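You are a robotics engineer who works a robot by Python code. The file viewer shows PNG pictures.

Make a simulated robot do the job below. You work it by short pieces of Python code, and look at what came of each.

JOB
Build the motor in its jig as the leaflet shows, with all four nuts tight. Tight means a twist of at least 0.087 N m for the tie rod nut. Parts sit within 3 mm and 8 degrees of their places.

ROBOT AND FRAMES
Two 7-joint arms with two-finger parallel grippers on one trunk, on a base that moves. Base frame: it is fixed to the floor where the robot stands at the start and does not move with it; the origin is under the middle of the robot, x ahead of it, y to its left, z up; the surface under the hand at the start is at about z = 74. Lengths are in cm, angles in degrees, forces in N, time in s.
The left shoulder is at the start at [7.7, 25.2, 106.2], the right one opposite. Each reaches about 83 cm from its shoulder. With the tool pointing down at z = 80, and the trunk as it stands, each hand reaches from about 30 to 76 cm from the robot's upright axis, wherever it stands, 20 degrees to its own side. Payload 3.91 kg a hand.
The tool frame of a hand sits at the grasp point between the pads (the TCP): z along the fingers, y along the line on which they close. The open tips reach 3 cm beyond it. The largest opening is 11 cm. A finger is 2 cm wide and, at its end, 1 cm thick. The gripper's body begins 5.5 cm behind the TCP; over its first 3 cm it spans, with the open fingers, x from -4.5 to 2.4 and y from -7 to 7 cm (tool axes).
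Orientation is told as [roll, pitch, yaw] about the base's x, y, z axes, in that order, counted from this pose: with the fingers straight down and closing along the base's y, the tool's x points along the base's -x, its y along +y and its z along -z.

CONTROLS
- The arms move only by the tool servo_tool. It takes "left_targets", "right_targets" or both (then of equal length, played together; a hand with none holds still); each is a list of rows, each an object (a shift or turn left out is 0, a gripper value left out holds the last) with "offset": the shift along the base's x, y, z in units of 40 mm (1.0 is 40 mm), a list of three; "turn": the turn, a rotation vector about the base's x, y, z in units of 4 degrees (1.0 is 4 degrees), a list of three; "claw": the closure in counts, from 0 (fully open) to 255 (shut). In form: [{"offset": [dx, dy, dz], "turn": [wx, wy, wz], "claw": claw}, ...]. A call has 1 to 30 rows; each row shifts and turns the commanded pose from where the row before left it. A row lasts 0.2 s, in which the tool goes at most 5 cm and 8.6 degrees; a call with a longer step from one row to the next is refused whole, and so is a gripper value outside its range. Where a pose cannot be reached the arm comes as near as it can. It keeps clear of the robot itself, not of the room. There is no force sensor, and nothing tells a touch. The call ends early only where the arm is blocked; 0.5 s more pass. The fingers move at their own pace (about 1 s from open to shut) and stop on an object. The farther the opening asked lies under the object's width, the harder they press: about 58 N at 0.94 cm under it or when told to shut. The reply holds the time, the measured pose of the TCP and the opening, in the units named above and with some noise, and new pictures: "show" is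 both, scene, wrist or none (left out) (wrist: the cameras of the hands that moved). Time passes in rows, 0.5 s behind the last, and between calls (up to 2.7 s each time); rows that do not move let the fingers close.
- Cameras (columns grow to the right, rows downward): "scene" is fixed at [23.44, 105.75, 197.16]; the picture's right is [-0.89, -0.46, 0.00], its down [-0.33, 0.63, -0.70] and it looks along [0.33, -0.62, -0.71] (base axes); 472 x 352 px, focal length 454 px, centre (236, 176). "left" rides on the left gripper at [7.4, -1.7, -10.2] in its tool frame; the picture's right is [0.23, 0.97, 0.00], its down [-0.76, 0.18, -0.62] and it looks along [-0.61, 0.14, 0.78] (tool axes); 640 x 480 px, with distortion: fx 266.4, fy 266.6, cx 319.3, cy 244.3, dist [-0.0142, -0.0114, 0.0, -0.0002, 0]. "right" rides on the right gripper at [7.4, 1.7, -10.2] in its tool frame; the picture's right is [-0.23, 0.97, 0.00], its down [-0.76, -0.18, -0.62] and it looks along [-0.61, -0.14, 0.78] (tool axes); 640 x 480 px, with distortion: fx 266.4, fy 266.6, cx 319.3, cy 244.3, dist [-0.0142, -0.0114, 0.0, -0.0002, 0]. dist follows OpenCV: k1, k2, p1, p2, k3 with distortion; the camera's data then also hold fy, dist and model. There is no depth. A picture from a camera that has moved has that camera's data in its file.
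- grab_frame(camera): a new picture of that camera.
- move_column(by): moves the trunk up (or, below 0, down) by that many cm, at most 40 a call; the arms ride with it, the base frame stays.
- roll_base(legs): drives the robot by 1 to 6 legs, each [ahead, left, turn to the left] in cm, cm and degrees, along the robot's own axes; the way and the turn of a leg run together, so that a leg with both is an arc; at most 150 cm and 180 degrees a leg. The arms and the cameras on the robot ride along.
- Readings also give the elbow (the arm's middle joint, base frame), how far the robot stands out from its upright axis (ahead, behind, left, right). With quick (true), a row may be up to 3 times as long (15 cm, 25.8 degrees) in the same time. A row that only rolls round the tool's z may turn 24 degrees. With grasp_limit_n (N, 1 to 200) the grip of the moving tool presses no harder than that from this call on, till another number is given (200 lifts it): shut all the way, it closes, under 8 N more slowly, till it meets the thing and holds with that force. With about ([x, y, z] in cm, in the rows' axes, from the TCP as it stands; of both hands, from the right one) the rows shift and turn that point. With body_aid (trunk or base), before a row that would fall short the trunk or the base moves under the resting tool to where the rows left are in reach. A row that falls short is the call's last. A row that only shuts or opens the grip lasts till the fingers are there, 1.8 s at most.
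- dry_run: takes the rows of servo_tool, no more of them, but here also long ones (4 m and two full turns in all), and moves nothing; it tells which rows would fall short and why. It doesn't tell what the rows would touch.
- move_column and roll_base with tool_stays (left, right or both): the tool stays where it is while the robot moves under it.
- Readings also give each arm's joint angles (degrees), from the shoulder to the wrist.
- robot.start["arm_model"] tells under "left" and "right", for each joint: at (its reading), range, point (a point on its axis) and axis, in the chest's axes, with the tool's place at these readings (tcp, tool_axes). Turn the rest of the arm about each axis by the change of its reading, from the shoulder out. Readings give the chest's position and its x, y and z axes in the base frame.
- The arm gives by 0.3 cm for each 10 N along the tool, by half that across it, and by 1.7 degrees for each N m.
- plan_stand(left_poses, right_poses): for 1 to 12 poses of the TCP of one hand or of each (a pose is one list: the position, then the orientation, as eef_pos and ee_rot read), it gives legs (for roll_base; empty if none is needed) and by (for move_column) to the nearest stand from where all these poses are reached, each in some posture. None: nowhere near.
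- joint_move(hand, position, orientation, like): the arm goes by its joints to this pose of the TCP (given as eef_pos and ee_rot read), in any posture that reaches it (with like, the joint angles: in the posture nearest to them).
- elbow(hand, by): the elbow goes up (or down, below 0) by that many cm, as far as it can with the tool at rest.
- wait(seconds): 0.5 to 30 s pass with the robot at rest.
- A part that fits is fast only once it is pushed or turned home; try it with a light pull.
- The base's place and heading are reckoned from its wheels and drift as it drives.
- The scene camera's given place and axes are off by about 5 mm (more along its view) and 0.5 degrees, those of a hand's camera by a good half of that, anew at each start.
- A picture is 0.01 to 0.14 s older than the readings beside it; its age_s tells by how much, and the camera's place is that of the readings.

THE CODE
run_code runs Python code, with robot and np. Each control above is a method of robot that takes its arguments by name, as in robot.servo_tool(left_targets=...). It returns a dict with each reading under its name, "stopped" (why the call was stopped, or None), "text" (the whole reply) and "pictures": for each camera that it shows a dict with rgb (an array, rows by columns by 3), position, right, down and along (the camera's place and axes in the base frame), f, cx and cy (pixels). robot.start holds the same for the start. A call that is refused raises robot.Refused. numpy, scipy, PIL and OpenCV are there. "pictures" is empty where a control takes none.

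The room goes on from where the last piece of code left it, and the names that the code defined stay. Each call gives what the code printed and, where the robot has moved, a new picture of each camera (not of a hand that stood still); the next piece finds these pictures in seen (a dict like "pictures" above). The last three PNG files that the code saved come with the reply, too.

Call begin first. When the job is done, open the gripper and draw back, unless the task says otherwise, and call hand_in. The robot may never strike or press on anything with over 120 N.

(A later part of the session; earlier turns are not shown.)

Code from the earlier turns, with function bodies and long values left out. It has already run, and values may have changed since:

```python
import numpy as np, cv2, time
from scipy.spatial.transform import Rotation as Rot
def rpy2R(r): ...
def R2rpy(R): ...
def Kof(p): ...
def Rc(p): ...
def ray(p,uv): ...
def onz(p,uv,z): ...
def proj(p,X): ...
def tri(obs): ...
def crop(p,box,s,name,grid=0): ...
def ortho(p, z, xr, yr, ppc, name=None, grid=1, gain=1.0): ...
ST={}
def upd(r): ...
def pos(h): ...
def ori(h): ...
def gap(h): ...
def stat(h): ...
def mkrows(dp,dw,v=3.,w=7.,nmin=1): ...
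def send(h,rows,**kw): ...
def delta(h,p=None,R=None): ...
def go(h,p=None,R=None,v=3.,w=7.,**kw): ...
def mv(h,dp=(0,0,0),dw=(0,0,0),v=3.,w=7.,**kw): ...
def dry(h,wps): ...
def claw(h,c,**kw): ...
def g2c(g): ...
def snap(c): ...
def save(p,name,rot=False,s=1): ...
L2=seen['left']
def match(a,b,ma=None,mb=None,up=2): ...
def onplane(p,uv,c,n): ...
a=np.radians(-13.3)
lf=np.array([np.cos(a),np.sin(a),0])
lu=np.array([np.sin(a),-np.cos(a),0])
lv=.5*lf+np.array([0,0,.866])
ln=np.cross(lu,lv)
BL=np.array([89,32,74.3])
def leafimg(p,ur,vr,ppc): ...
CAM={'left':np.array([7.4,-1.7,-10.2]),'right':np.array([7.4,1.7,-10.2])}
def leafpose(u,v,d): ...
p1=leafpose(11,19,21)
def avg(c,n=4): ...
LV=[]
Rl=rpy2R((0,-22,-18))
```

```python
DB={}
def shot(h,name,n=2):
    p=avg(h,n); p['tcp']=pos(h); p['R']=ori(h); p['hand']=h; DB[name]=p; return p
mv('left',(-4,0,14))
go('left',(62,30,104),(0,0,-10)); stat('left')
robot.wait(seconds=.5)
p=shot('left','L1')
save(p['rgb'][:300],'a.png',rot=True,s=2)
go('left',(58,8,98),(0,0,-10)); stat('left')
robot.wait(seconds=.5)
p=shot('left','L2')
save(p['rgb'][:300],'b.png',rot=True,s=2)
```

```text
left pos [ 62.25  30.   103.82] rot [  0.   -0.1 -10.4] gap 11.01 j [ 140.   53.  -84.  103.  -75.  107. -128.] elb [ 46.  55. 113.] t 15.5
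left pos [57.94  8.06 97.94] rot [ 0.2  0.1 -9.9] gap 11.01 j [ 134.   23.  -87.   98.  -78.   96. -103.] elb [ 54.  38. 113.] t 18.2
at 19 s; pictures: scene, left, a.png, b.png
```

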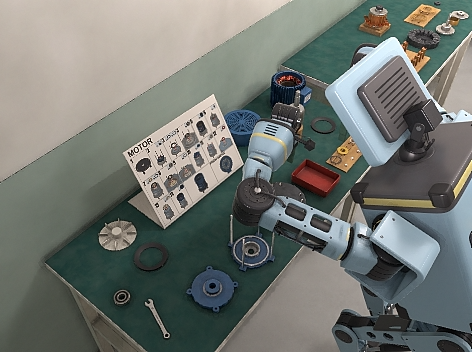

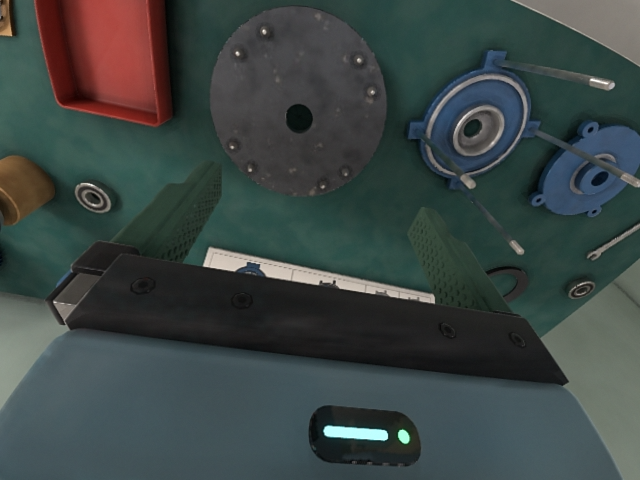

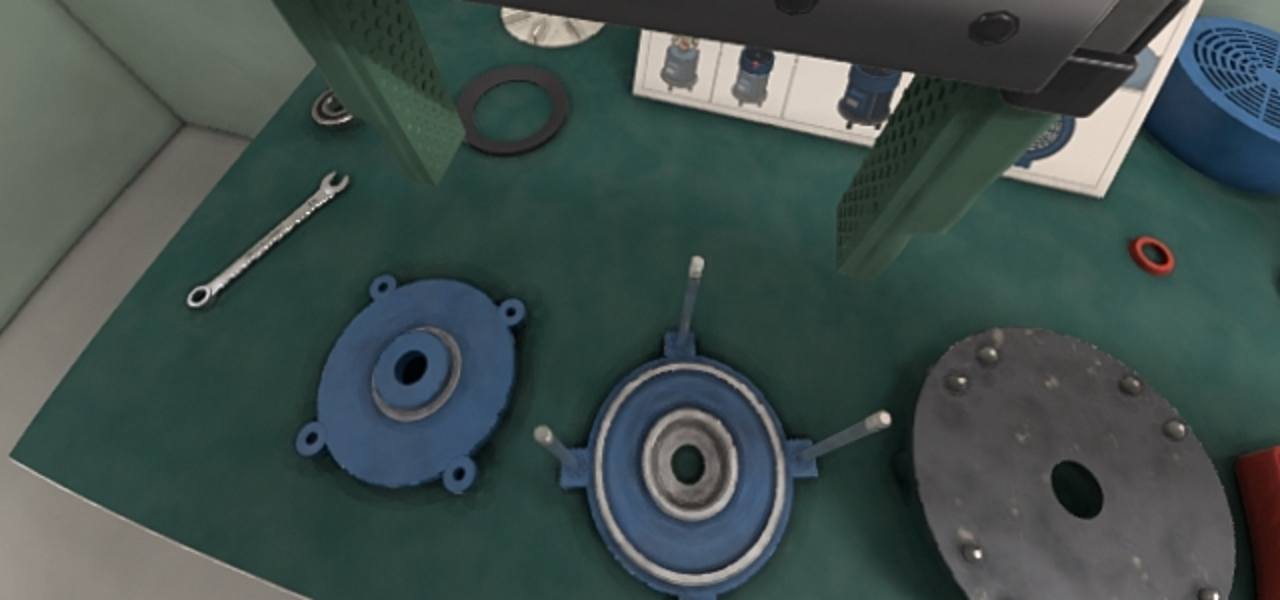

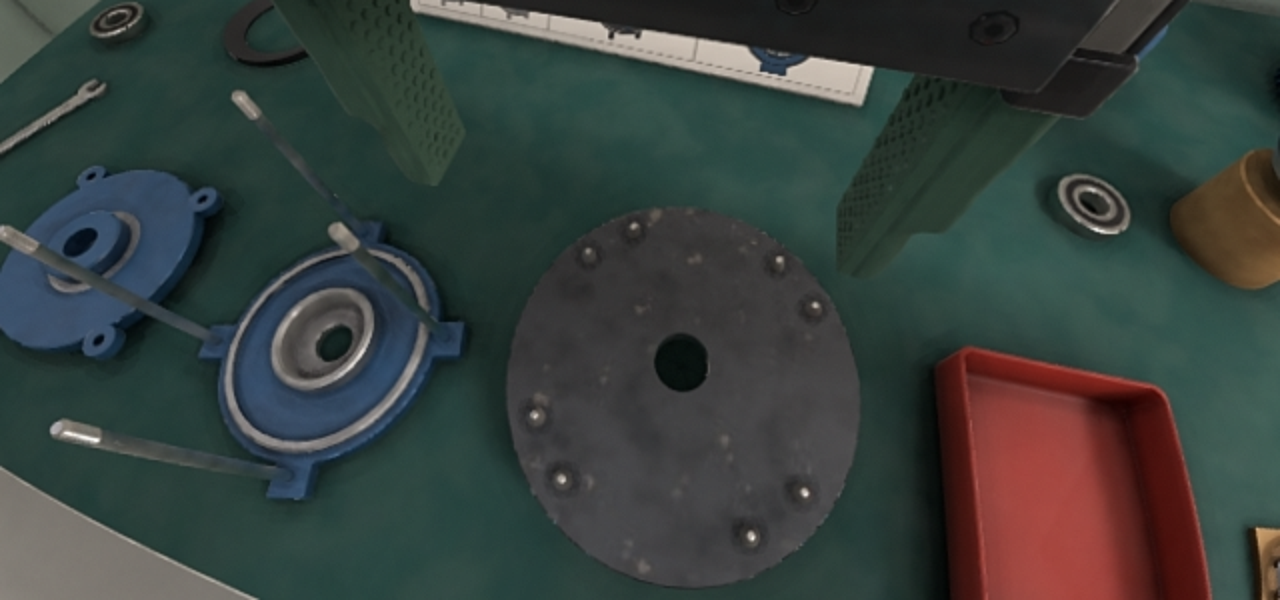

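```python
poses=[((58,5,97),(0,0,-60)),((60,4,93),(0,0,-20)),((58,2,95),(0,0,30)),((60,3,99),(0,0,80)),((60,3,96),(0,0,125)),((60,3,97),(0,0,170)),((60,3,99),(0,0,215))]
dry('left',poses)
```

```text
every row is in reach
at 19 s; pictures: scene
```

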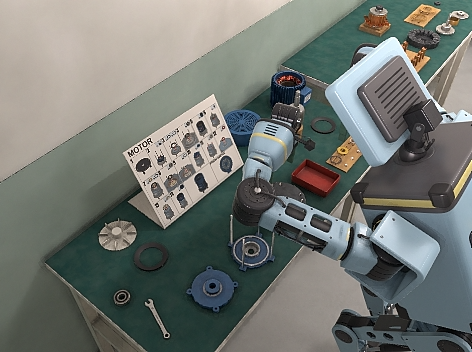

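```python
def settle(h,t=.5): return upd(robot.wait(seconds=t))
ims=[]
for i,(P,Q) in enumerate(poses):
    go('left',P,Q,w=8); settle('left'); stat('left')
    p=shot('left','CL%d'%i)
    ims.append(ortho(p,79,(48,70),(-7,15),18,grid=2))
while len(ims)%4: ims.append(ortho(DB['L2'],79,(48,70),(-7,15),18,grid=2))
save(np.vstack([np.hstack(ims[:4]),np.hstack(ims[4:])]),'a.png')
```

```text
left pos [58.04  4.7  96.98] rot [  0.    0.  -59.7] gap 11.01 j [ 130.   17.  -85.   94.  -82.   97. -152.] elb [ 54.  35. 112.] t 21.1
left pos [60.08  4.22 93.01] rot [  0.1   0.1 -20.2] gap 11.01 j [ 127.   16.  -88.   90.  -85.   93. -116.] elb [ 54.  35. 110.] t 23.0
left pos [57.91  1.89 95.1 ] rot [ 0.1 -0.1 29.8] gap 11.01 j [130.  13. -88.  90. -82.  94. -62.] elb [ 54.  33. 112.] t 25.2
left pos [59.93  3.27 99.1 ] rot [-0.2  0.1 80.4] gap 11.01 j [134.  14. -88.  86. -78.  96. -16.] elb [ 53.  33. 114.] t 27.6
left pos [59.99  2.89 95.97] rot [  0.   -0.4 124.9] gap 11.01 j [133.  13. -91.  86. -79.  92.  28.] elb [ 54.  33. 113.] t 29.7
left pos [60.08  2.95 96.86] rot [  0.3   0.1 170.1] gap 11.01 j [135.  14. -92.  87. -77.  91.  73.] elb [ 54.  33. 114.] t 31.7
left pos [60.07  3.   99.11] rot [  -0.5    0.  -145.2] gap 11.01 j [140.  13. -95.  85. -72.  91. 116.] elb [ 52.  33. 117.] t 33.7
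at 34 s; pictures: scene, left, a.png
```

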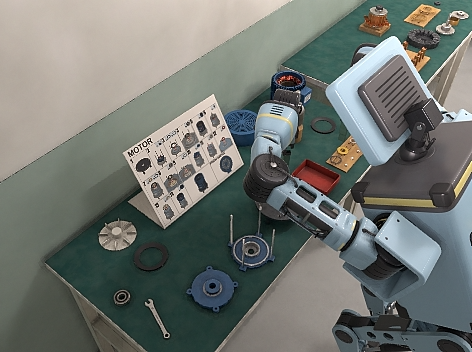

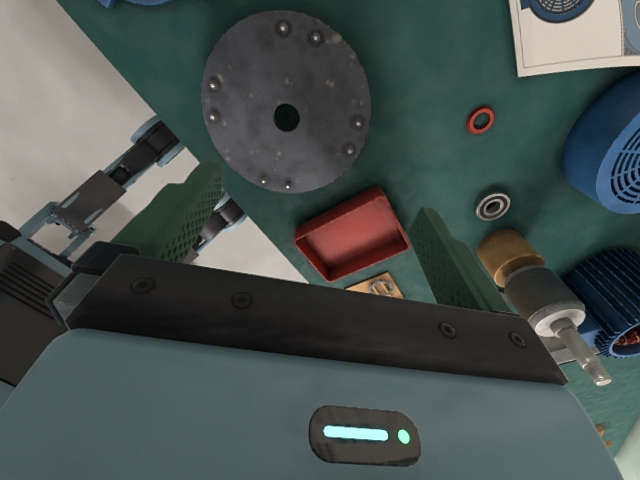

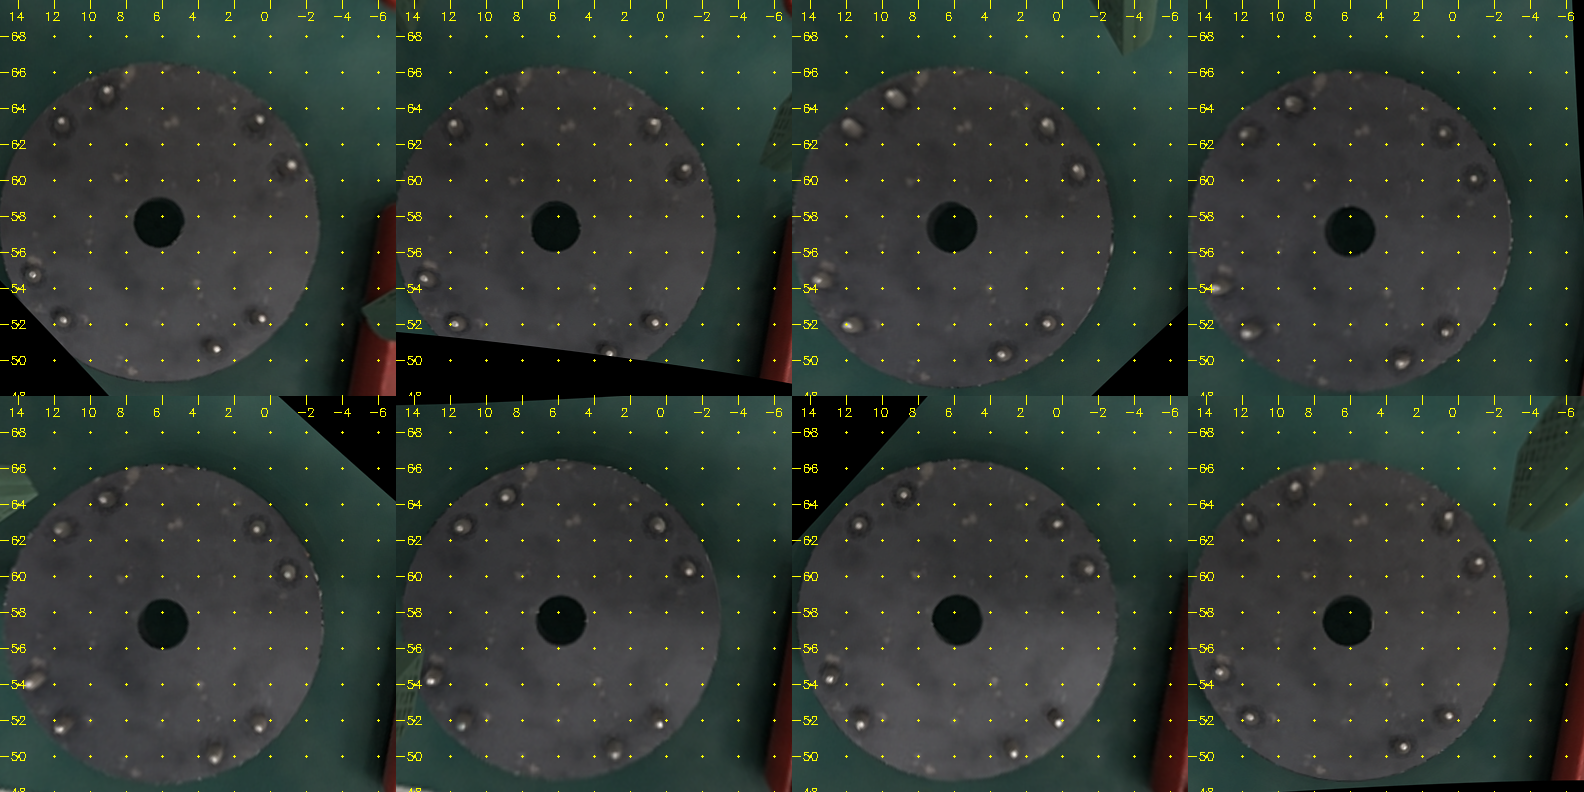

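```python
lib3=r'''
from scipy.optimize import least_squares
CAL={'left':np.zeros(6),'right':np.zeros(6)}
def corr(p,c):
    q=dict(p); R=Rc(p); 
    U,_,V=np.linalg.svd(R); R=U@V
    q['position']=np.array(p['position'])+R@c[3:6]
    R2=R@Rot.from_rotvec(c[:3],degrees=True).as_matrix()
    q['right'],q['down'],q['along']=R2.T
    return q
def C(p):
    if isinstance(p,str): p=DB[p]
    return corr(p,CAL[p['hand']])
def hp(o,s1=1.,s2=8):
    g=cv2.cvtColor(o,cv2.COLOR_RGB2GRAY).astype('f4')
    return cv2.GaussianBlur(g,(0,0),s1)-cv2.GaussianBlur(g,(0,0),s2)
def handmask(p,uv):
    # True where the picture is free of the gripper (open)
    u,v=uv[...,0],uv[...,1]
    ok=(u>6)&(u<634)&(v>6)
    if p['hand']=='left':
        ok&=(v<235+(u-100)*.15)&~((v>150)&(u>80)&(u<232))&~((v>198)&(u>400)&(u<520))
    else:
        ok&=(v<235+(540-u)*.15)&~((v>158)&(u>420)&(u<570))&~((v>203)&(u>140)&(u<252))
    return ok
def tracks(ps,z,pts,half=1.,srch=.7,ppc=16,ref=0,thr=.75):
    out=[]
    for X in pts:
        ims=[]
        for p in ps:
            r=half+srch
            cs=np.array([[X[0]+a*r,X[1]+b*r,z] for a in(-1,1) for b in(-1,1)])
            if ((cs-p['position'])@p['along']<3).any() or not handmask(p,proj(p,cs)).all(): ims.append(None);continue
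            ims.append(hp(ortho(p,z,(X[0]-r,X[0]+r),(X[1]-r,X[1]+r),ppc,grid=0)))
        ok=[i for i,m in enumerate(ims) if m is not None]
        if len(ok)<3: continue
        r0=ref if ref in ok else ok[0]
        m=int(round(srch*ppc)); T=ims[r0][m:-m,m:-m]; ob=[]
        for i in ok:
            cc=cv2.matchTemplate(ims[i],T,cv2.TM_CCOEFF_NORMED); a,b=np.unravel_index(cc.argmax(),cc.shape)
            if cc[a,b]<thr or a in(0,len(cc)-1) or b in(0,cc.shape[1]-1): continue
            da=.5*(cc[a-1,b]-cc[a+1,b])/(cc[a-1,b]-2*cc[a,b]+cc[a+1,b]); db=.5*(cc[a,b-1]-cc[a,b+1])/(cc[a,b-1]-2*cc[a,b]+cc[a,b+1])
            ob.append((i,proj(ps[i],[X[0]-(a+da-m)/ppc,X[1]-(b+db-m)/ppc,z])))
        if len(ob)>=3: out.append((np.array([X[0],X[1],z]),ob))
    return out
def BA(raw,T,c0,pose_sig=(.04,.02)):
    n=len(raw)
    I=np.array([i for X,ob in T for i,uv in ob]);J=np.array([j for j,(X,ob) in enumerate(T) for o in ob]);UV=np.array([uv for X,ob in T for i,uv in ob])
    def f(x):
        c=x[:6];e=x[6:6+6*n].reshape(n,6);P=x[6+6*n:].reshape(-1,3);r=np.zeros_like(UV)
        for i in range(n):
            k=I==i
            if k.any(): r[k]=proj(corr(raw[i],c+e[i]),P[J[k]])-UV[k]
        return np.r_[r.ravel()/.35,c[:3]/.4,c[3:]/.35,(e[:,:3]/pose_sig[0]).ravel(),(e[:,3:]/pose_sig[1]).ravel()]
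    x0=np.r_[c0,np.zeros(6*n),np.array([X for X,ob in T]).ravel()]
    s=least_squares(f,x0,loss='soft_l1',max_nfev=30)
    cov=np.linalg.pinv(s.jac.T@s.jac)
    print('cal',s.x[:6].round(3),'sd',np.sqrt(np.diag(cov)[:6]).round(3),'rms px',np.sqrt(np.mean(s.fun[:UV.size]**2))*.35,'n',len(UV))
    return s.x[:6],s.x[6:6+6*n].reshape(n,6),s.x[6+6*n:].reshape(-1,3)
'''
open('lib3.py','w').write(lib3); exec(lib3)
names=['L2']+['CL%d'%i for i in range(7)]+['L1']
raw=[DB[n] for n in names]
def feats(p,z,xr,yr,keep,n=40,md=1.):
    ppc=16;g=hp(ortho(p,z,xr,yr,ppc,grid=0),1.5)
    xs=xr[1]-(np.arange(g.shape[0])+.5)/ppc;ys=yr[1]-(np.arange(g.shape[1])+.5)/ppc
    XX,YY=np.meshgrid(xs,ys,indexing='ij')
    k=cv2.goodFeaturesToTrack(g,n,.003,md*ppc,mask=keep(XX,YY).astype('u1'),blockSize=9)[:,0].astype(int)
    return np.c_[xs[k[:,1]],ys[k[:,0]]]
pins=np.array([(64.8,9),(63,11.6),(63.1,.6),(60.6,-1.1),(54.6,13.3),(52.2,11.6),(52.2,.6),(50.4,3.1)])
def kj(X,Y):
    r=np.hypot(X-57.5,Y-6.1);k=(r<7.3)&(r>2.9)
    for a,b in pins:k&=np.hypot(X-a,Y-b)>1.9
    return k
fj=feats(C('L2'),79,(48,68),(-4,16),kj,25)
t0=time.time()
T=tracks([C(p) for p in raw],79,fj,thr=.7);print(len(T),[len(o) for X,o in T])
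c,e,P=BA(raw,T,np.zeros(6));print(P[:,2],time.time()-t0)
```

```text
25 [8, 9, 9, 9, 9, 7, 8, 9, 8, 9, 9, 9, 9, 9, 8, 8, 8, 9, 9, 7, 9, 8, 9, 8, 9]
cal [-0.13  0.09 -0.22 -0.17  0.03  0.03] sd [0.14 0.11 0.09 0.06 0.23 0.28] rms px 0.17750516620469284 n 213
[79.42 79.45 79.46 79.45 79.46 79.42 79.46 79.44 79.42 79.43 79.43 79.57 79.52 79.45 79.42 79.44 79.42 79.46 79.43 79.43 79.41 79.48 79.46 79.42 79.45] 6.480657339096069
at 34 s; pictures: none, as the robot has not moved
```

```python
CAL['left']=c
def lookpose(h,X,d,R,uv=(320,110)):
    R=np.array(R,float)
    if R.shape==(3,): R=rpy2R(R)
    sg=1 if h=='left' else -1
    rt=np.array([.23*sg,.97,0]);dn=np.array([-.76,.18*sg,-.62]);al=np.array([-.61,.14*sg,.78])
    v=al+rt*(uv[0]-319)/266+dn*(uv[1]-244)/266; v/=np.linalg.norm(v)
    return np.array(X,float)-R@(CAM[h]+d*v),R
def tilt(yaw,pitch=0,roll=0):
    return Rot.from_euler('z',yaw,degrees=True).as_matrix()@rpy2R((roll,pitch,0))
J=np.array([57.5,6.1,79.45])
ps=[lookpose('left',J,28,tilt(150,25)),lookpose('left',J,28,tilt(90,25)),lookpose('left',J,26,tilt(-10,0,-30)),lookpose('left',J,26,tilt(-50,-25))]
for P,R in ps: print(P,R2rpy(R))
dry('left',ps)
```

```text
[49.67 10.19 94.3 ] [  0.  25. 150.]
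[57.13 14.93 94.3 ] [-0. 25. 90.]
[60.99 13.63 92.41] [-30.   0. -10.]
[54.96  9.85 94.15] [ -0. -25. -50.]
every row is in reach
at 34 s; pictures: scene
```

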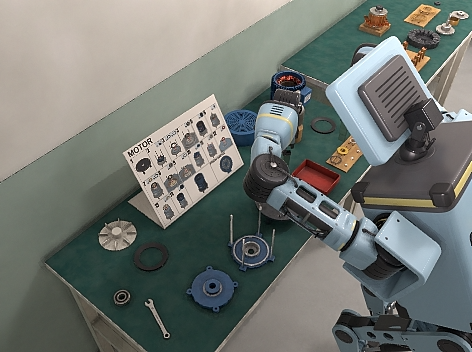

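```python
for a,b in [((291,168.5),(519.5,251)),((197,91),(471,184.5)),((369,83),(638,182))]:
    print(tri([(C('L1'),a),(C('L2'),b)]))
ps=[lookpose('left',J,31,tilt(150,25)),lookpose('left',J,32,tilt(70,22)),lookpose('left',J,28,tilt(-10,0,28)),lookpose('left',J,30,tilt(-10,-25)),lookpose('left',J,33,tilt(-10,0,-25))]
for P,R in ps: print(P,R2rpy(R))
dry('left',ps)
```

```text
(array([65.28, 27.38, 89.51]), [array([-0.1,  0.5]), array([ 0.2, -0.5])])
(array([58.97, 19.85, 89.61]), [array([-0.,  0.]), array([ 0., -0.])])
(array([57.7 , 33.68, 89.57]), [array([ 0. , -0.1]), array([-0.1,  0.1])])
[49.14 10.66 97.21] [  0.  25. 150.]
[60.32 14.39 98.67] [ 0. 22. 70.]
[57.86 -1.82 94.8 ] [ 28.   0. -10.]
[50.76  7.57 97.36] [  0. -25. -10.]
[59.84 15.29 99.4 ] [-25.   0. -10.]
left hand would fall short: row 4 (row 4: the arm would meet the other arm; short by 4.6 cm and 14.0 degrees; another posture of the arm reaches the last pose; with body_aid the robot looks for a place from which the rows are in reach)
at 34 s; pictures: scene
```

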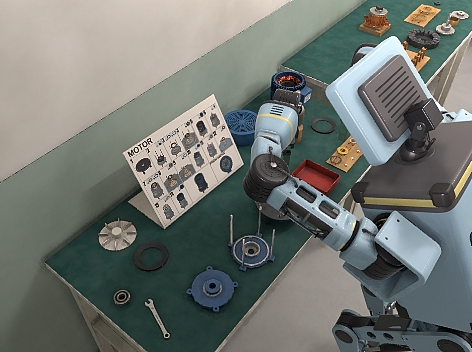

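```python
go('right',(46,-34,104),(0,0,-10)); stat('right')
r=dry('left',ps)
if 'every row' in r['text']:
    for i,(P,Q) in enumerate(ps):
        go('left',P,Q,w=8); settle('left'); stat('left')
        shot('left','CL%d'%(7+i))
    go('left',(58,25,104),(0,0,-10))
```

```text
right pos [ 45.79 -34.16 103.85] rot [  0.1   0.1 -10. ] gap 11.0 j [ 142.   69.  -83.  110.  -74.  111. -136.] elb [ 21. -48. 111.] t 36.1
every row is in reach
left pos [48.92 10.69 97.13] rot [  0.3  24.9 150.3] gap 11.01 j [144.  33. -93. 136. -96.  80.  86.] elb [ 51.  44. 117.] t 38.9
left pos [60.47 14.36 98.87] rot [ 0.  22.4 69.8] gap 11.01 j [131.  42. -85. 102. -67.  82. -39.] elb [ 50.  49. 111.] t 42.1
left pos [57.74 -1.9  94.69] rot [ 28.1  -0.3 -10. ] gap 11.01 j [ 138.  -11. -103.   66.  -77.  109. -107.] elb [ 50.  19. 115.] t 46.2
left pos [50.86  7.6  97.45] rot [ -0.1 -25.   -9.9] gap 11.01 j [147.  22. -97. 127. -95.  84. -75.] elb [ 51.  38. 120.] t 48.2
left pos [59.85 15.26 99.3 ] rot [-25.1   0.  -10.1] gap 11.01 j [ 133.   46.  -87.  107.  -68.   76. -119.] elb [ 49.  51. 112.] t 50.1
at 51 s; pictures: scene, right, left
```

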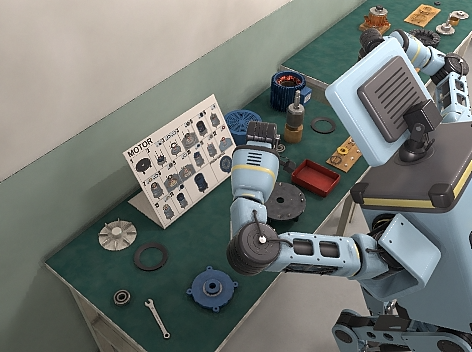

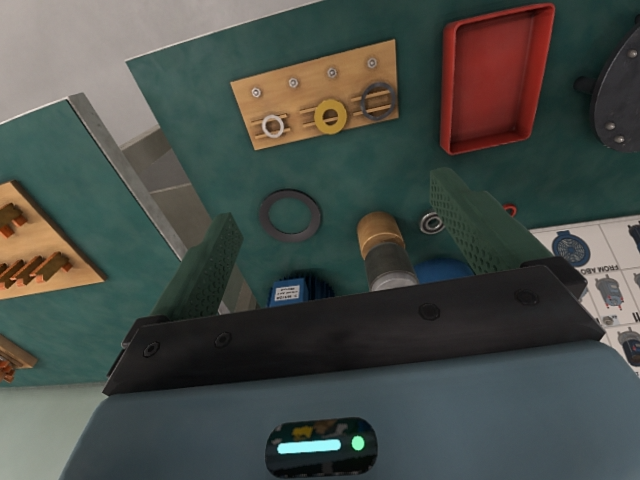

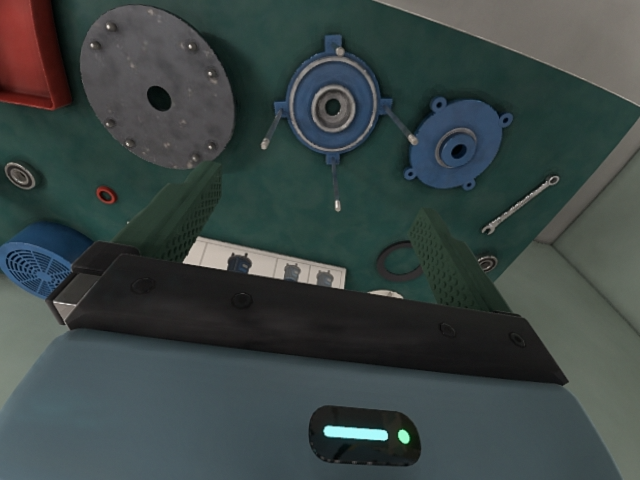

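```python
settle('left'); shot('left','L3'); shot('right','R1')
names=['L2']+['CL%d'%i for i in range(12)]+['L1','L3']
raw=[DB[n] for n in names]
T=tracks([C(p) for p in raw],79.45,fj,thr=.7);print(len(T),[len(o) for X,o in T])
c,e,P=BA(raw,T,CAL['left']);print(P[:,2]); print(e.round(3))
CAL['left']=c; PJ=P; 
ps=[lookpose('right',J,27,tilt(-10)),lookpose('right',J,25,tilt(40)),lookpose('right',J,30,tilt(-10,-25)),lookpose('right',J,33,tilt(-10,0,-22)),lookpose('right',J,28,tilt(-10,0,25)),lookpose('right',J,27,tilt(-70)),lookpose('right',J,28,tilt(-125,22)),lookpose('right',J,27,tilt(-180)),lookpose('right',J,27,tilt(-190,22))]
for P,R in ps: print(P,R2rpy(R))
```

```text
25 [14, 15, 14, 15, 14, 13, 14, 15, 14, 15, 14, 15, 15, 15, 14, 14, 13, 15, 15, 13, 15, 14, 15, 14, 15]
cal [-0.1   0.03 -0.08 -0.16  0.1  -0.03] sd [0.09 0.1  0.13 0.04 0.06 0.06] rms px 0.17322503387004046 n 359
[79.53 79.54 79.53 79.54 79.54 79.54 79.55 79.53 79.53 79.53 79.54 79.62 79.6  79.54 79.54 79.53 79.53 79.54 79.54 79.52 79.53 79.55 79.54 79.53 79.54]
[[ 0.04 -0.01 -0.01 -0.01 -0.03  0.01]
 [-0.03 -0.07 -0.01 -0.05  0.02 -0.  ]
 [-0.08  0.   -0.01 -0.    0.03  0.01]
 [-0.03  0.02  0.01  0.01  0.01  0.01]
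 [ 0.03 -0.13 -0.03 -0.05 -0.02  0.02]
 [ 0.02  0.05  0.01  0.02 -0.01 -0.02]
 [-0.1   0.    0.01  0.    0.03 -0.  ]
 [ 0.05 -0.02  0.   -0.01 -0.02  0.  ]
 [ 0.   -0.04 -0.03 -0.03 -0.    0.  ]
 [ 0.13  0.08  0.02  0.04 -0.03 -0.01]
 [ 0.03  0.    0.   -0.   -0.01 -0.01]
 [-0.05  0.09  0.02  0.03  0.02 -0.01]
 [-0.03  0.01  0.02  0.01  0.01  0.  ]
 [-0.1  -0.   -0.04 -0.01  0.02  0.01]
 [ 0.11 -0.01  0.02  0.   -0.01 -0.01]]
[59.26  5.19 95.66] [  0.   0. -10.]
[59.69  7.06 93.7 ] [ 0.  0. 40.]
[50.59  6.84 97.34] [  0. -25. -10.]
[ 59.53  13.81 100.05] [-22.   0. -10.]
[57.81 -1.84 94.79] [ 25.   0. -10.]
[57.59  4.12 95.66] [  0.   0. -70.]
[52.46 -0.13 94.75] [   0.   22. -125.]
[55.61  6.7  95.66] [   0.    0. -180.]
[49.9   8.04 93.77] [  0.  22. 170.]
at 52 s; pictures: scene
```

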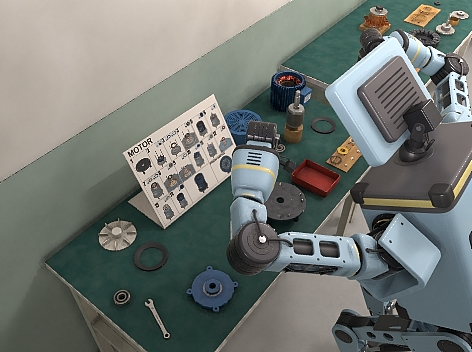

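```python
go('left',(62,46,98),(0,0,-10)) if False else None
go('left',(62,47,104),(0,0,-10)); settle('left'); stat('left'); shot('left','L4',4)
B0=np.array([45,-35.5,76])
P,R=lookpose('right',B0,24,tilt(-10)); print(P)
go('right',P,R); settle('right'); stat('right'); p=shot('right','R2',4)
save(p['rgb'][:260,100:540],'a.png',rot=True,s=3)
save(DB['L4']['rgb'][:280,100:600],'b.png',rot=True,s=2.5)
```

```text
left pos [ 62.1   46.86 103.66] rot [  0.   -0.1 -10.1] gap 11.01 j [ 148.   73.  -93.   99.  -79.  110. -152.] elb [ 37.  62. 112.] t 54.3
[ 47.34 -36.64  89.27]
right pos [ 47.46 -36.67  89.23] rot [  0.    0.  -10.1] gap 11.0 j [ 126.   73.  -92.  111.  -88.   92. -142.] elb [ 19. -48. 107.] t 56.5
at 57 s; pictures: scene, right, left, a.png, b.png
```

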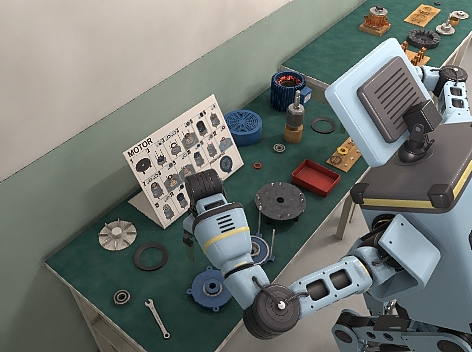

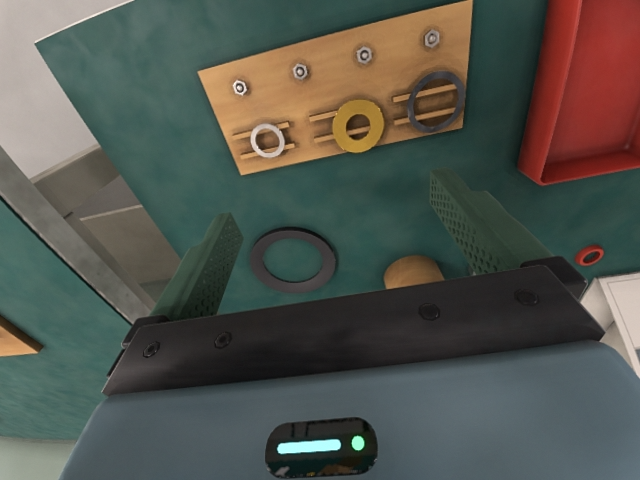

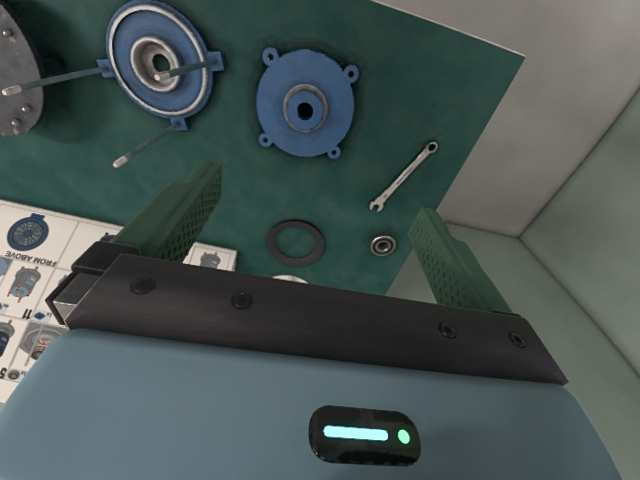

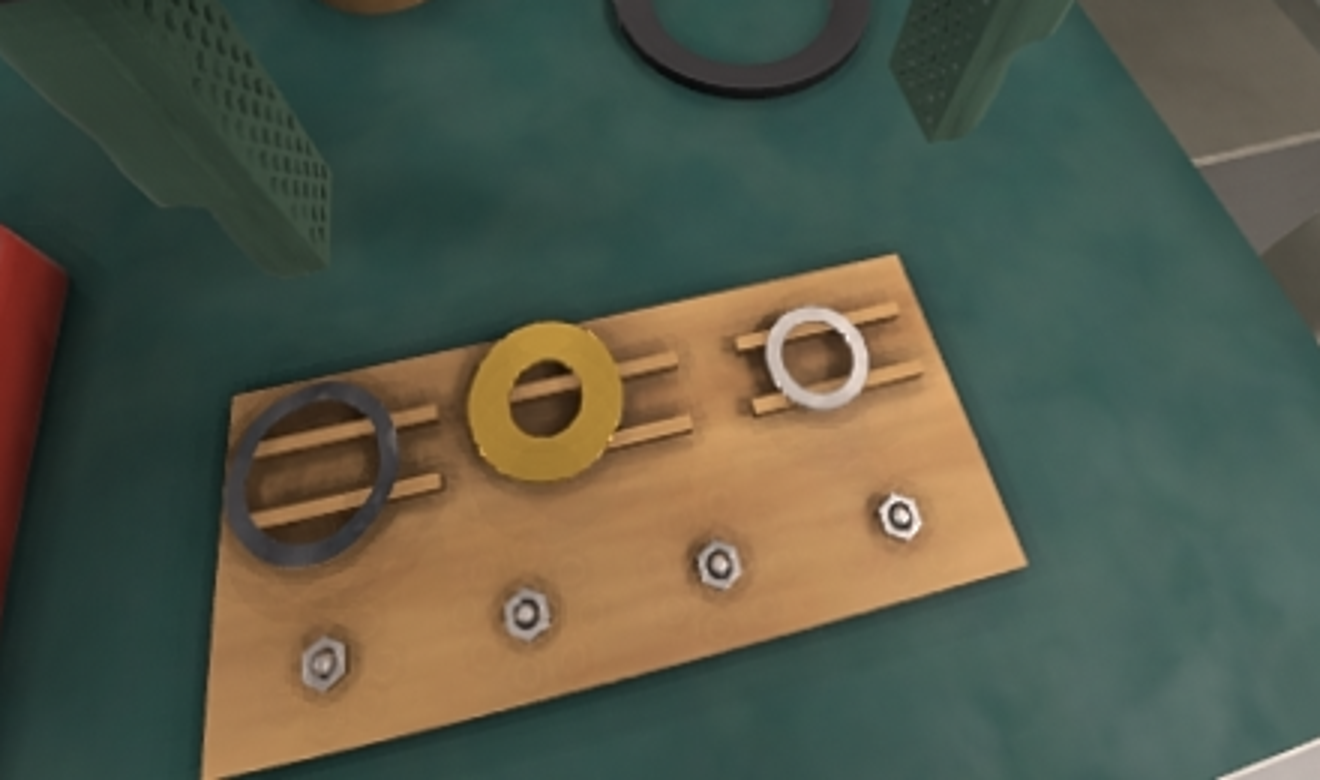

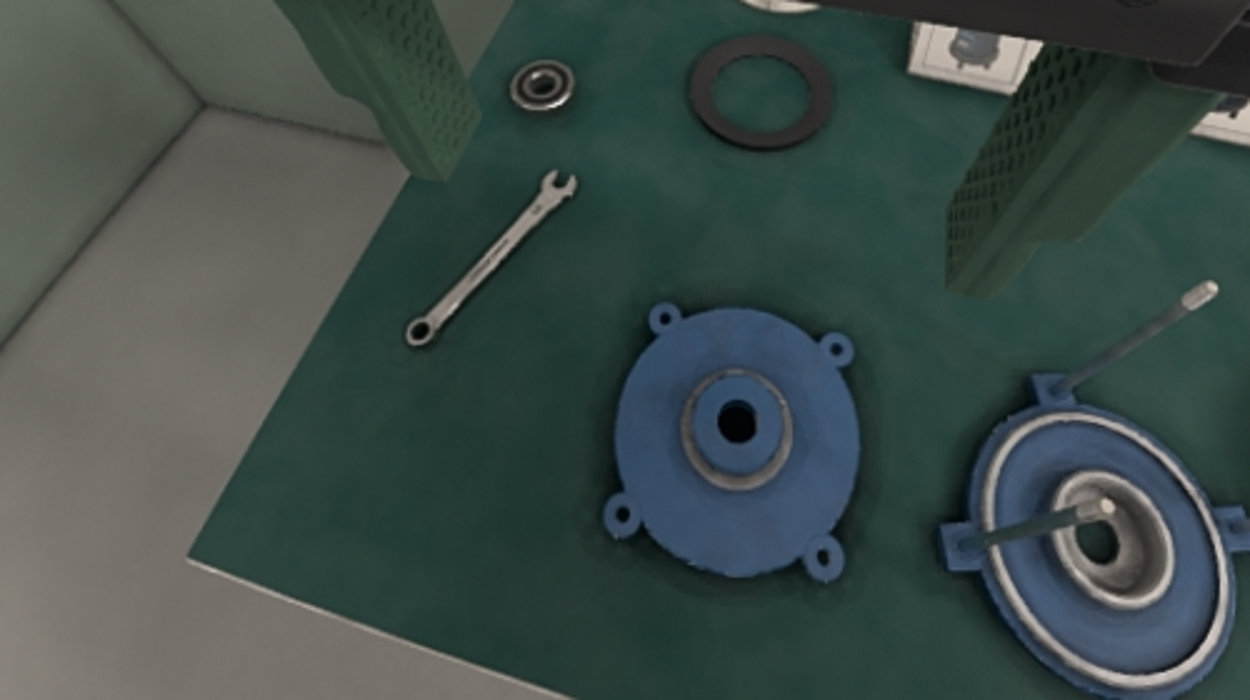

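```python
go('right',(48,-25,101),(0,0,-10))
ps[3]=lookpose('right',J,33,tilt(-10,0,-20))
r=dry('right',[((55,0,101),None)]+ps)
```

```text
right hand would fall short: row 5 (row 5: the arm would meet the robot's body; short by 3.7 cm and 10.0 degrees; another posture of the arm reaches the last pose; with body_aid the robot looks for a place from which the rows are in reach)
at 58 s; pictures: scene, right
```

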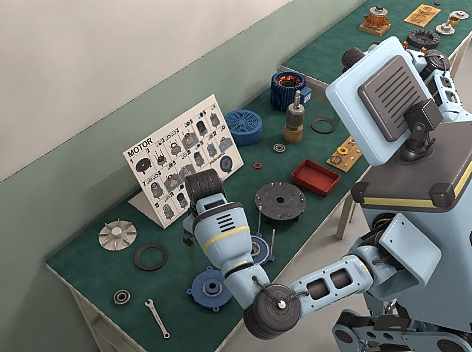

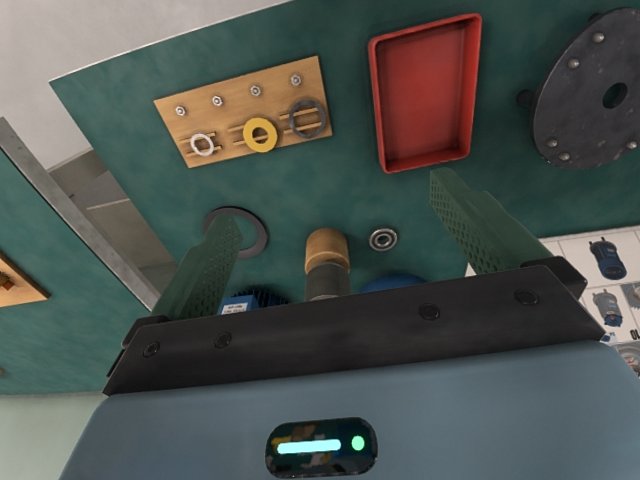

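```python
settle('right'); shot('right','R3',4)
ps.pop(3)
r=dry('right',[((55,0,101),None)]+ps)
if 'every row' in r['text']:
    go('right',(55,0,101))
    for i,(P,Q) in enumerate(ps):
        go('right',P,Q,w=8); settle('right'); stat('right')
        shot('right','CR%d'%i,6)
    raw=[DB['CR%d'%i] for i in range(len(ps))]
    T=tracks([C(p) for p in raw],79.54,fj,thr=.7);print(len(T),[len(o) for X,o in T])
    c,e,P=BA(raw,T,CAL['right']);print(P[:,2]); print(e.round(3))
    CAL['right']=c
```

```text
every row is in reach
right pos [59.14  5.29 95.71] rot [  0.   0. -10.] gap 11.0 j [ 134.    6.  -90.   82.  -79.   93. -103.] elb [ 44. -22. 112.] t 62.6
right pos [59.79  7.01 93.55] rot [ 0.1  0.  40. ] gap 11.0 j [ 130.    2.  -88.   79.  -83.   94. -153.] elb [ 45. -20. 110.] t 64.8
right pos [50.65  6.71 97.27] rot [  0.1 -25.2 -10.1] gap 11.0 j [142.   8. -90. 114. -96.  91. -73.] elb [ 43. -23. 117.] t 67.1
right pos [57.59 -1.7  94.81] rot [ 24.9  -0.2 -10. ] gap 11.0 j [ 124.   30.  -81.  102.  -79.   76. -108.] elb [ 40. -35. 107.] t 69.0
right pos [57.8   4.16 95.59] rot [  0.3   0.7 -69.7] gap 11.0 j [135.   9. -91.  87. -77.  91. -42.] elb [ 44. -24. 113.] t 71.7
right pos [52.5  -0.1  94.76] rot [  -0.3   21.9 -125.2] gap 11.0 j [133.  31. -91. 118. -88.  70.  24.] elb [ 39. -35. 112.] t 74.2
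right pos [55.56  6.73 95.85] rot [  -0.2    0.  -180. ] gap 11.0 j [139.   6. -95.  90. -73.  87.  73.] elb [ 44. -22. 116.] t 76.7
right pos [49.88  7.82 93.83] rot [ -0.1  21.8 170.1] gap 11.0 j [ 146.    4. -100.  114.  -92.   80.  110.] elb [ 42. -21. 119.] t 78.3
24 [5, 5, 5, 5, 5, 4, 3, 5, 3, 5, 5, 5, 5, 5, 5, 5, 5, 5, 5, 5, 5, 5, 4, 5]
cal [-0.23  0.14  0.07 -0.53 -0.32 -0.22] sd [0.22 0.27 0.29 0.11 0.16 0.29] rms px 0.14629566225123605 n 114
[79.22 79.22 79.24 79.2  79.28 79.2  79.16 79.23 79.26 79.23 79.2  79.21 79.24 79.21 79.19 79.21 79.21 79.22 79.21 79.26 79.22 79.22 79.22 79.22]
[[-0.01  0.08  0.01  0.05  0.    0.02]
 [ 0.04 -0.03 -0.03 -0.05 -0.02 -0.01]
 [-0.   -0.01 -0.   -0.01  0.   -0.  ]
 [-0.12  0.03  0.01  0.02  0.03  0.01]
 [ 0.08 -0.12 -0.   -0.04 -0.03 -0.02]
 [-0.   -0.    0.    0.    0.   -0.  ]
 [-0.    0.    0.    0.   -0.    0.  ]
 [-0.01  0.02  0.01  0.01  0.01  0.  ]]
at 78 s; pictures: scene, right
```

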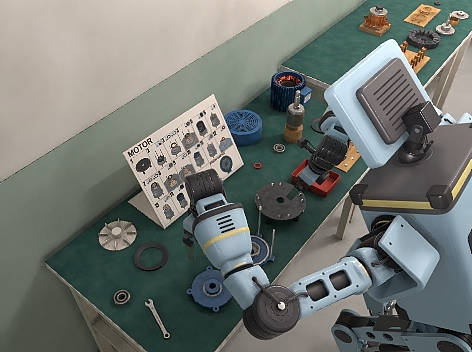

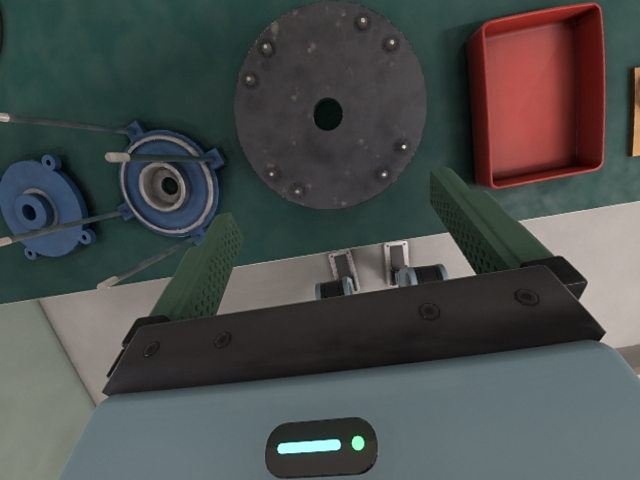

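```python
for it in range(2):
    T=tracks([C(p) for p in raw],79.5,fj,thr=.7,srch=.9);print(len(T),[len(o) for X,o in T])
    c,e,P=BA(raw,T,CAL['right']);print(P[:,2]); CAL['right']=c
print(e.round(3))
# same marks through both cameras
T=tracks([C('L2')]+[C(p) for p in raw],79.54,fj,thr=.7)
D=[]
for X,ob in T:
    if ob[0][0]!=0: continue
    Xr,_=tri([(C(raw[i-1]),uv) for i,uv in ob[1:]]); j=np.argmin(np.linalg.norm(PJ[:,:2]-X[:2],axis=1)); D.append(Xr-PJ[j])
print(np.median(D,0),np.std(D,0))
print(np.array([snap('right')['position'] for i in range(10)]).std(0), np.array([snap('right')['along'] for i in range(10)]).std(0)*57.3, ST['t'])
```

```text
25 [8, 8, 7, 8, 6, 7, 7, 8, 7, 8, 8, 7, 8, 8, 8, 8, 8, 8, 8, 6, 8, 8, 8, 7, 8]
cal [-0.09  0.16  0.08 -0.56 -0.15 -0.36] sd [0.15 0.22 0.27 0.08 0.15 0.3 ] rms px 0.12770027100355782 n 190
[79.24 79.23 79.24 79.23 79.24 79.24 79.23 79.22 79.25 79.24 79.22 79.31 79.22 79.23 79.25 79.23 79.24 79.23 79.22 79.24 79.22 79.24 79.21 79.24 79.25]
25 [8, 8, 7, 8, 6, 7, 7, 8, 7, 8, 8, 7, 8, 8, 8, 8, 8, 8, 8, 6, 8, 8, 8, 7, 8]
cal [-0.06  0.15  0.1  -0.56 -0.12 -0.41] sd [0.15 0.22 0.27 0.08 0.16 0.31] rms px 0.13809379891877277 n 190
[79.24 79.23 79.25 79.23 79.23 79.24 79.23 79.22 79.25 79.23 79.21 79.29 79.21 79.23 79.24 79.23 79.24 79.21 79.23 79.24 79.23 79.25 79.2  79.24 79.25]
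[[-0.01  0.12  0.01  0.05  0.    0.02]
 [ 0.06 -0.03 -0.03 -0.06 -0.02 -0.02]
 [-0.01  0.    0.    0.    0.01  0.  ]
 [-0.09  0.04  0.02  0.03  0.04  0.01]
 [ 0.1  -0.06 -0.01 -0.03 -0.03 -0.02]
 [-0.09 -0.01  0.01 -0.    0.02  0.02]
 [ 0.02 -0.07 -0.01 -0.06 -0.01  0.01]
 [ 0.01  0.07  0.01  0.05  0.   -0.01]]
[ 0.03  0.05 -0.29] [0.07 0.06 0.03]
[0. 0. 0.] [0. 0. 0.] 78.3
at 78 s; pictures: none, as the robot has not moved
```

```python
def BA2(raw,T,pose_sig=(.06,.03)):
    n=len(raw)
    I=np.array([i for X,ob in T for i,uv in ob]);Jx=np.array([j for j,(X,ob) in enumerate(T) for o in ob]);UV=np.array([uv for X,ob in T for i,uv in ob])
    def f(x):
        c=x[:12].reshape(2,6);e=x[12:12+6*n].reshape(n,6);P=x[12+6*n:].reshape(-1,3);r=np.zeros_like(UV)
        for i in range(n):
            k=I==i
            if k.any(): r[k]=proj(corr(raw[i],c[int(raw[i]['hand']=='right')]+e[i]),P[Jx[k]])-UV[k]
        return np.r_[r.ravel()/.3,(c[:,:3]/.4).ravel(),(c[:,3:]/.35).ravel(),(e[:,:3]/pose_sig[0]).ravel(),(e[:,3:]/pose_sig[1]).ravel()]
    x0=np.r_[CAL['left'],CAL['right'],np.zeros(6*n),np.array([X for X,ob in T]).ravel()]
    s=least_squares(f,x0,max_nfev=15)
    cov=np.linalg.pinv(s.jac.T@s.jac)
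    print('cal',s.x[:12].round(3),'\nsd',np.sqrt(np.diag(cov)[:12]).round(3),'rms px',np.sqrt(np.mean(s.fun[:UV.size]**2))*.3,'n',len(UV))
    return s.x[:12].reshape(2,6),s.x[12:12+6*n].reshape(n,6),s.x[12+6*n:].reshape(-1,3)
names=['L2']+['CL%d'%i for i in range(12)]+['L1','L3']+['CR%d'%i for i in range(8)]+['R3']
raw=[DB[n] for n in names]
T=tracks([C(p) for p in raw],79.5,fj,thr=.7)
c,e,P=BA2(raw,T); print(P[:,2])
np.set_printoptions(precision=3)
for n,p,ee in zip(names,raw,e):
    q=corr(p,c[int(p['hand']=='right')]); q2=corr(p,c[int(p['hand']=='right')]+ee)
    print(n,ee, onz(q2,proj(q,J),79.5)-J)
np.set_printoptions(precision=2)
CAL['left'],CAL['right']=c
```

```text
cal [-0.16  0.07 -0.03 -0.19  0.03 -0.01 -0.04  0.2   0.02 -0.55 -0.17 -0.17] 
sd [0.07 0.07 0.07 0.04 0.05 0.05 0.1  0.08 0.07 0.04 0.05 0.05] rms px 0.1646952173239683 n 561
[79.44 79.45 79.45 79.45 79.45 79.44 79.45 79.44 79.44 79.44 79.45 79.53 79.48 79.45 79.45 79.44 79.44 79.45 79.44 79.44 79.44 79.47 79.45 79.44 79.45]
L2 [ 0.056  0.01  -0.01  -0.005 -0.033  0.017] [-0.064 -0.     0.05 ]
CL0 [-0.015 -0.075 -0.024 -0.039  0.015 -0.019] [-0.056 -0.055  0.05 ]
CL1 [-0.069  0.02  -0.004  0.006  0.034  0.021] [0.06  0.002 0.05 ]
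CL2 [-0.024  0.032  0.022  0.02   0.008  0.02 ] [-0.015  0.029  0.05 ]
CL3 [ 0.028 -0.123 -0.055 -0.058 -0.023  0.049] [ 0.143 -0.031  0.05 ]
CL4 [ 0.023  0.048 -0.005  0.018 -0.01  -0.037] [ 0.014 -0.068  0.05 ]
CL5 [-0.083 -0.018  0.033 -0.     0.03  -0.004] [-0.055 -0.001  0.05 ]
CL6 [ 0.063 -0.039  0.005 -0.016 -0.037  0.016] [0.033 0.07  0.05 ]
CL7 [-0.036 -0.065 -0.062 -0.038  0.012  0.02 ] [-0.024  0.102  0.05 ]
CL8 [ 0.059  0.074  0.031  0.035 -0.028 -0.005] [-0.082 -0.043  0.05 ]
CL9 [ 0.043 -0.01  -0.021 -0.019 -0.016 -0.019] [-0.066 -0.064  0.05 ]
CL10 [-0.018  0.105  0.042  0.045  0.015 -0.04 ] [-0.042  0.107  0.05 ]
CL11 [-0.032  0.052  0.045  0.032  0.024 -0.006] [0.021 0.101 0.05 ]
L1 [-0.086  0.001 -0.041  0.001  0.032  0.015] [0.097 0.011 0.05 ]
L3 [ 0.086 -0.008  0.045  0.016 -0.022 -0.029] [-0.114  0.05   0.05 ]
CR0 [-0.021  0.056  0.009  0.028  0.     0.026] [0.03  0.044 0.05 ]
CR1 [ 0.08  -0.079 -0.071 -0.065 -0.024 -0.066] [-0.038 -0.143  0.05 ]
CR2 [-0.103 -0.046  0.02  -0.011  0.036  0.042] [ 0.073 -0.065  0.05 ]
CR3 [-0.073  0.105  0.032  0.05   0.044  0.005] [0.107 0.052 0.05 ]
CR4 [ 0.03  -0.082 -0.021 -0.045 -0.014 -0.022] [-0.09   0.038  0.05 ]
CR5 [-0.046 -0.018  0.022  0.001  0.007  0.037] [-0.04  -0.036  0.05 ]
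CR6 [ 0.01  -0.061  0.008 -0.025 -0.016  0.031] [0.027 0.046 0.05 ]
CR7 [ 0.088  0.102  0.012  0.055 -0.026 -0.043] [ 0.031 -0.125  0.05 ]
R3 [ 0.034  0.028 -0.01   0.008 -0.008 -0.011] [-0.056 -0.001  0.05 ]
at 78 s; pictures: none, as the robot has not moved
```

```python
np.set_printoptions(precision=3)
go('right',(52,0,100),tilt(-100),w=8);go('right',(56,-6,100),tilt(-10),w=8)
a=snap('right');b=snap('right');print(np.abs(a['rgb'].astype(int)-b['rgb']).mean(),a['position'],b['position'],a['age_s'],b['age_s'])
for i in range(6):
    settle('right'); p=snap('right'); print(pos('right'),ST['right_ee_rot'],p['position'],p['along'],ST['robot x, y, heading'],ST['chest position'])
for d in [(.2,0,0),(.2,0,0),(-.2,0,0),(-.2,0,0),(0,.2,0),(0,.2,0),(0,-.2,0),(0,-.2,0),(0,0,.2),(0,0,-.2),(0,0,0),(0,0,0)]:
    p0=pos('right'); mv('right',d); p1=pos('right'); settle('right'); print(d,p1-p0,pos('right')-p0,ST['right_ee_rot'])
```

```text
2.9776953125 [ 49.23  -2.95 110.12] [ 49.23  -2.95 110.12] 0.033 0.033
[56.17 -6.21 99.89] [0.4, -0.2, -10.6] [ 49.17  -2.99 110.1 ] [ 0.575 -0.247 -0.78 ] [8.95, 10.7, -10.2] [14.91, 9.35, 106.87]
[56.17 -6.2  99.9 ] [0.4, -0.2, -10.6] [ 49.16  -2.98 110.11] [ 0.575 -0.247 -0.78 ] [8.95, 10.7, -10.2] [14.91, 9.35, 106.87]
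[56.17 -6.2  99.9 ] [0.4, -0.2, -10.6] [ 49.16  -2.97 110.11] [ 0.575 -0.247 -0.78 ] [8.95, 10.7, -10.2] [14.91, 9.35, 106.87]
[56.17 -6.2  99.9 ] [0.4, -0.2, -10.6] [ 49.17  -2.98 110.11] [ 0.575 -0.247 -0.78 ] [8.95, 10.7, -10.2] [14.91, 9.35, 106.87]
[56.17 -6.2  99.9 ] [0.4, -0.2, -10.6] [ 49.17  -2.98 110.11] [ 0.575 -0.247 -0.78 ] [8.95, 10.7, -10.2] [14.91, 9.35, 106.87]
[56.17 -6.2  99.9 ] [0.4, -0.2, -10.6] [ 49.17  -2.98 110.11] [ 0.575 -0.247 -0.78 ] [8.95, 10.7, -10.2] [14.91, 9.35, 106.87]
(0.2, 0, 0) [0.15 0.21 0.04] [0.15 0.21 0.04] [0.4, -0.2, -10.6]
(0.2, 0, 0) [ 0.08 -0.16  0.1 ] [ 0.08 -0.15  0.09] [0.4, -0.2, -10.6]
(-0.2, 0, 0) [-0.18  0.18 -0.02] [-0.18  0.18 -0.01] [0.4, -0.2, -10.6]
(-0.2, 0, 0) [-0.15  0.08 -0.06] [-0.15  0.07 -0.06] [0.4, -0.2, -10.6]
(0, 0.2, 0) [ 0.14  0.19 -0.02] [ 0.15  0.17 -0.01] [0.4, -0.2, -10.6]
(0, 0.2, 0) [-0.13  0.13  0.08] [-0.13  0.13  0.08] [0.4, -0.2, -10.6]
(0, -0.2, 0) [ 0.06 -0.22 -0.04] [ 0.06 -0.22 -0.05] [0.4, -0.2, -10.6]
(0, -0.2, 0) [-0.15 -0.2  -0.1 ] [-0.14 -0.2  -0.11] [0.4, -0.2, -10.6]
(0, 0, 0.2) [ 0.07 -0.07  0.31] [ 0.08 -0.07  0.31] [0.4, -0.2, -10.6]
(0, 0, -0.2) [-0.02  0.1  -0.13] [-0.02  0.11 -0.14] [0.4, -0.2, -10.6]
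(0, 0, 0) [0.   0.   0.01] [0.   0.   0.01] [0.4, -0.2, -10.6]
(0, 0, 0) [0. 0. 0.] [0. 0. 0.] [0.4, -0.2, -10.6]
at 99 s; pictures: scene, right
```

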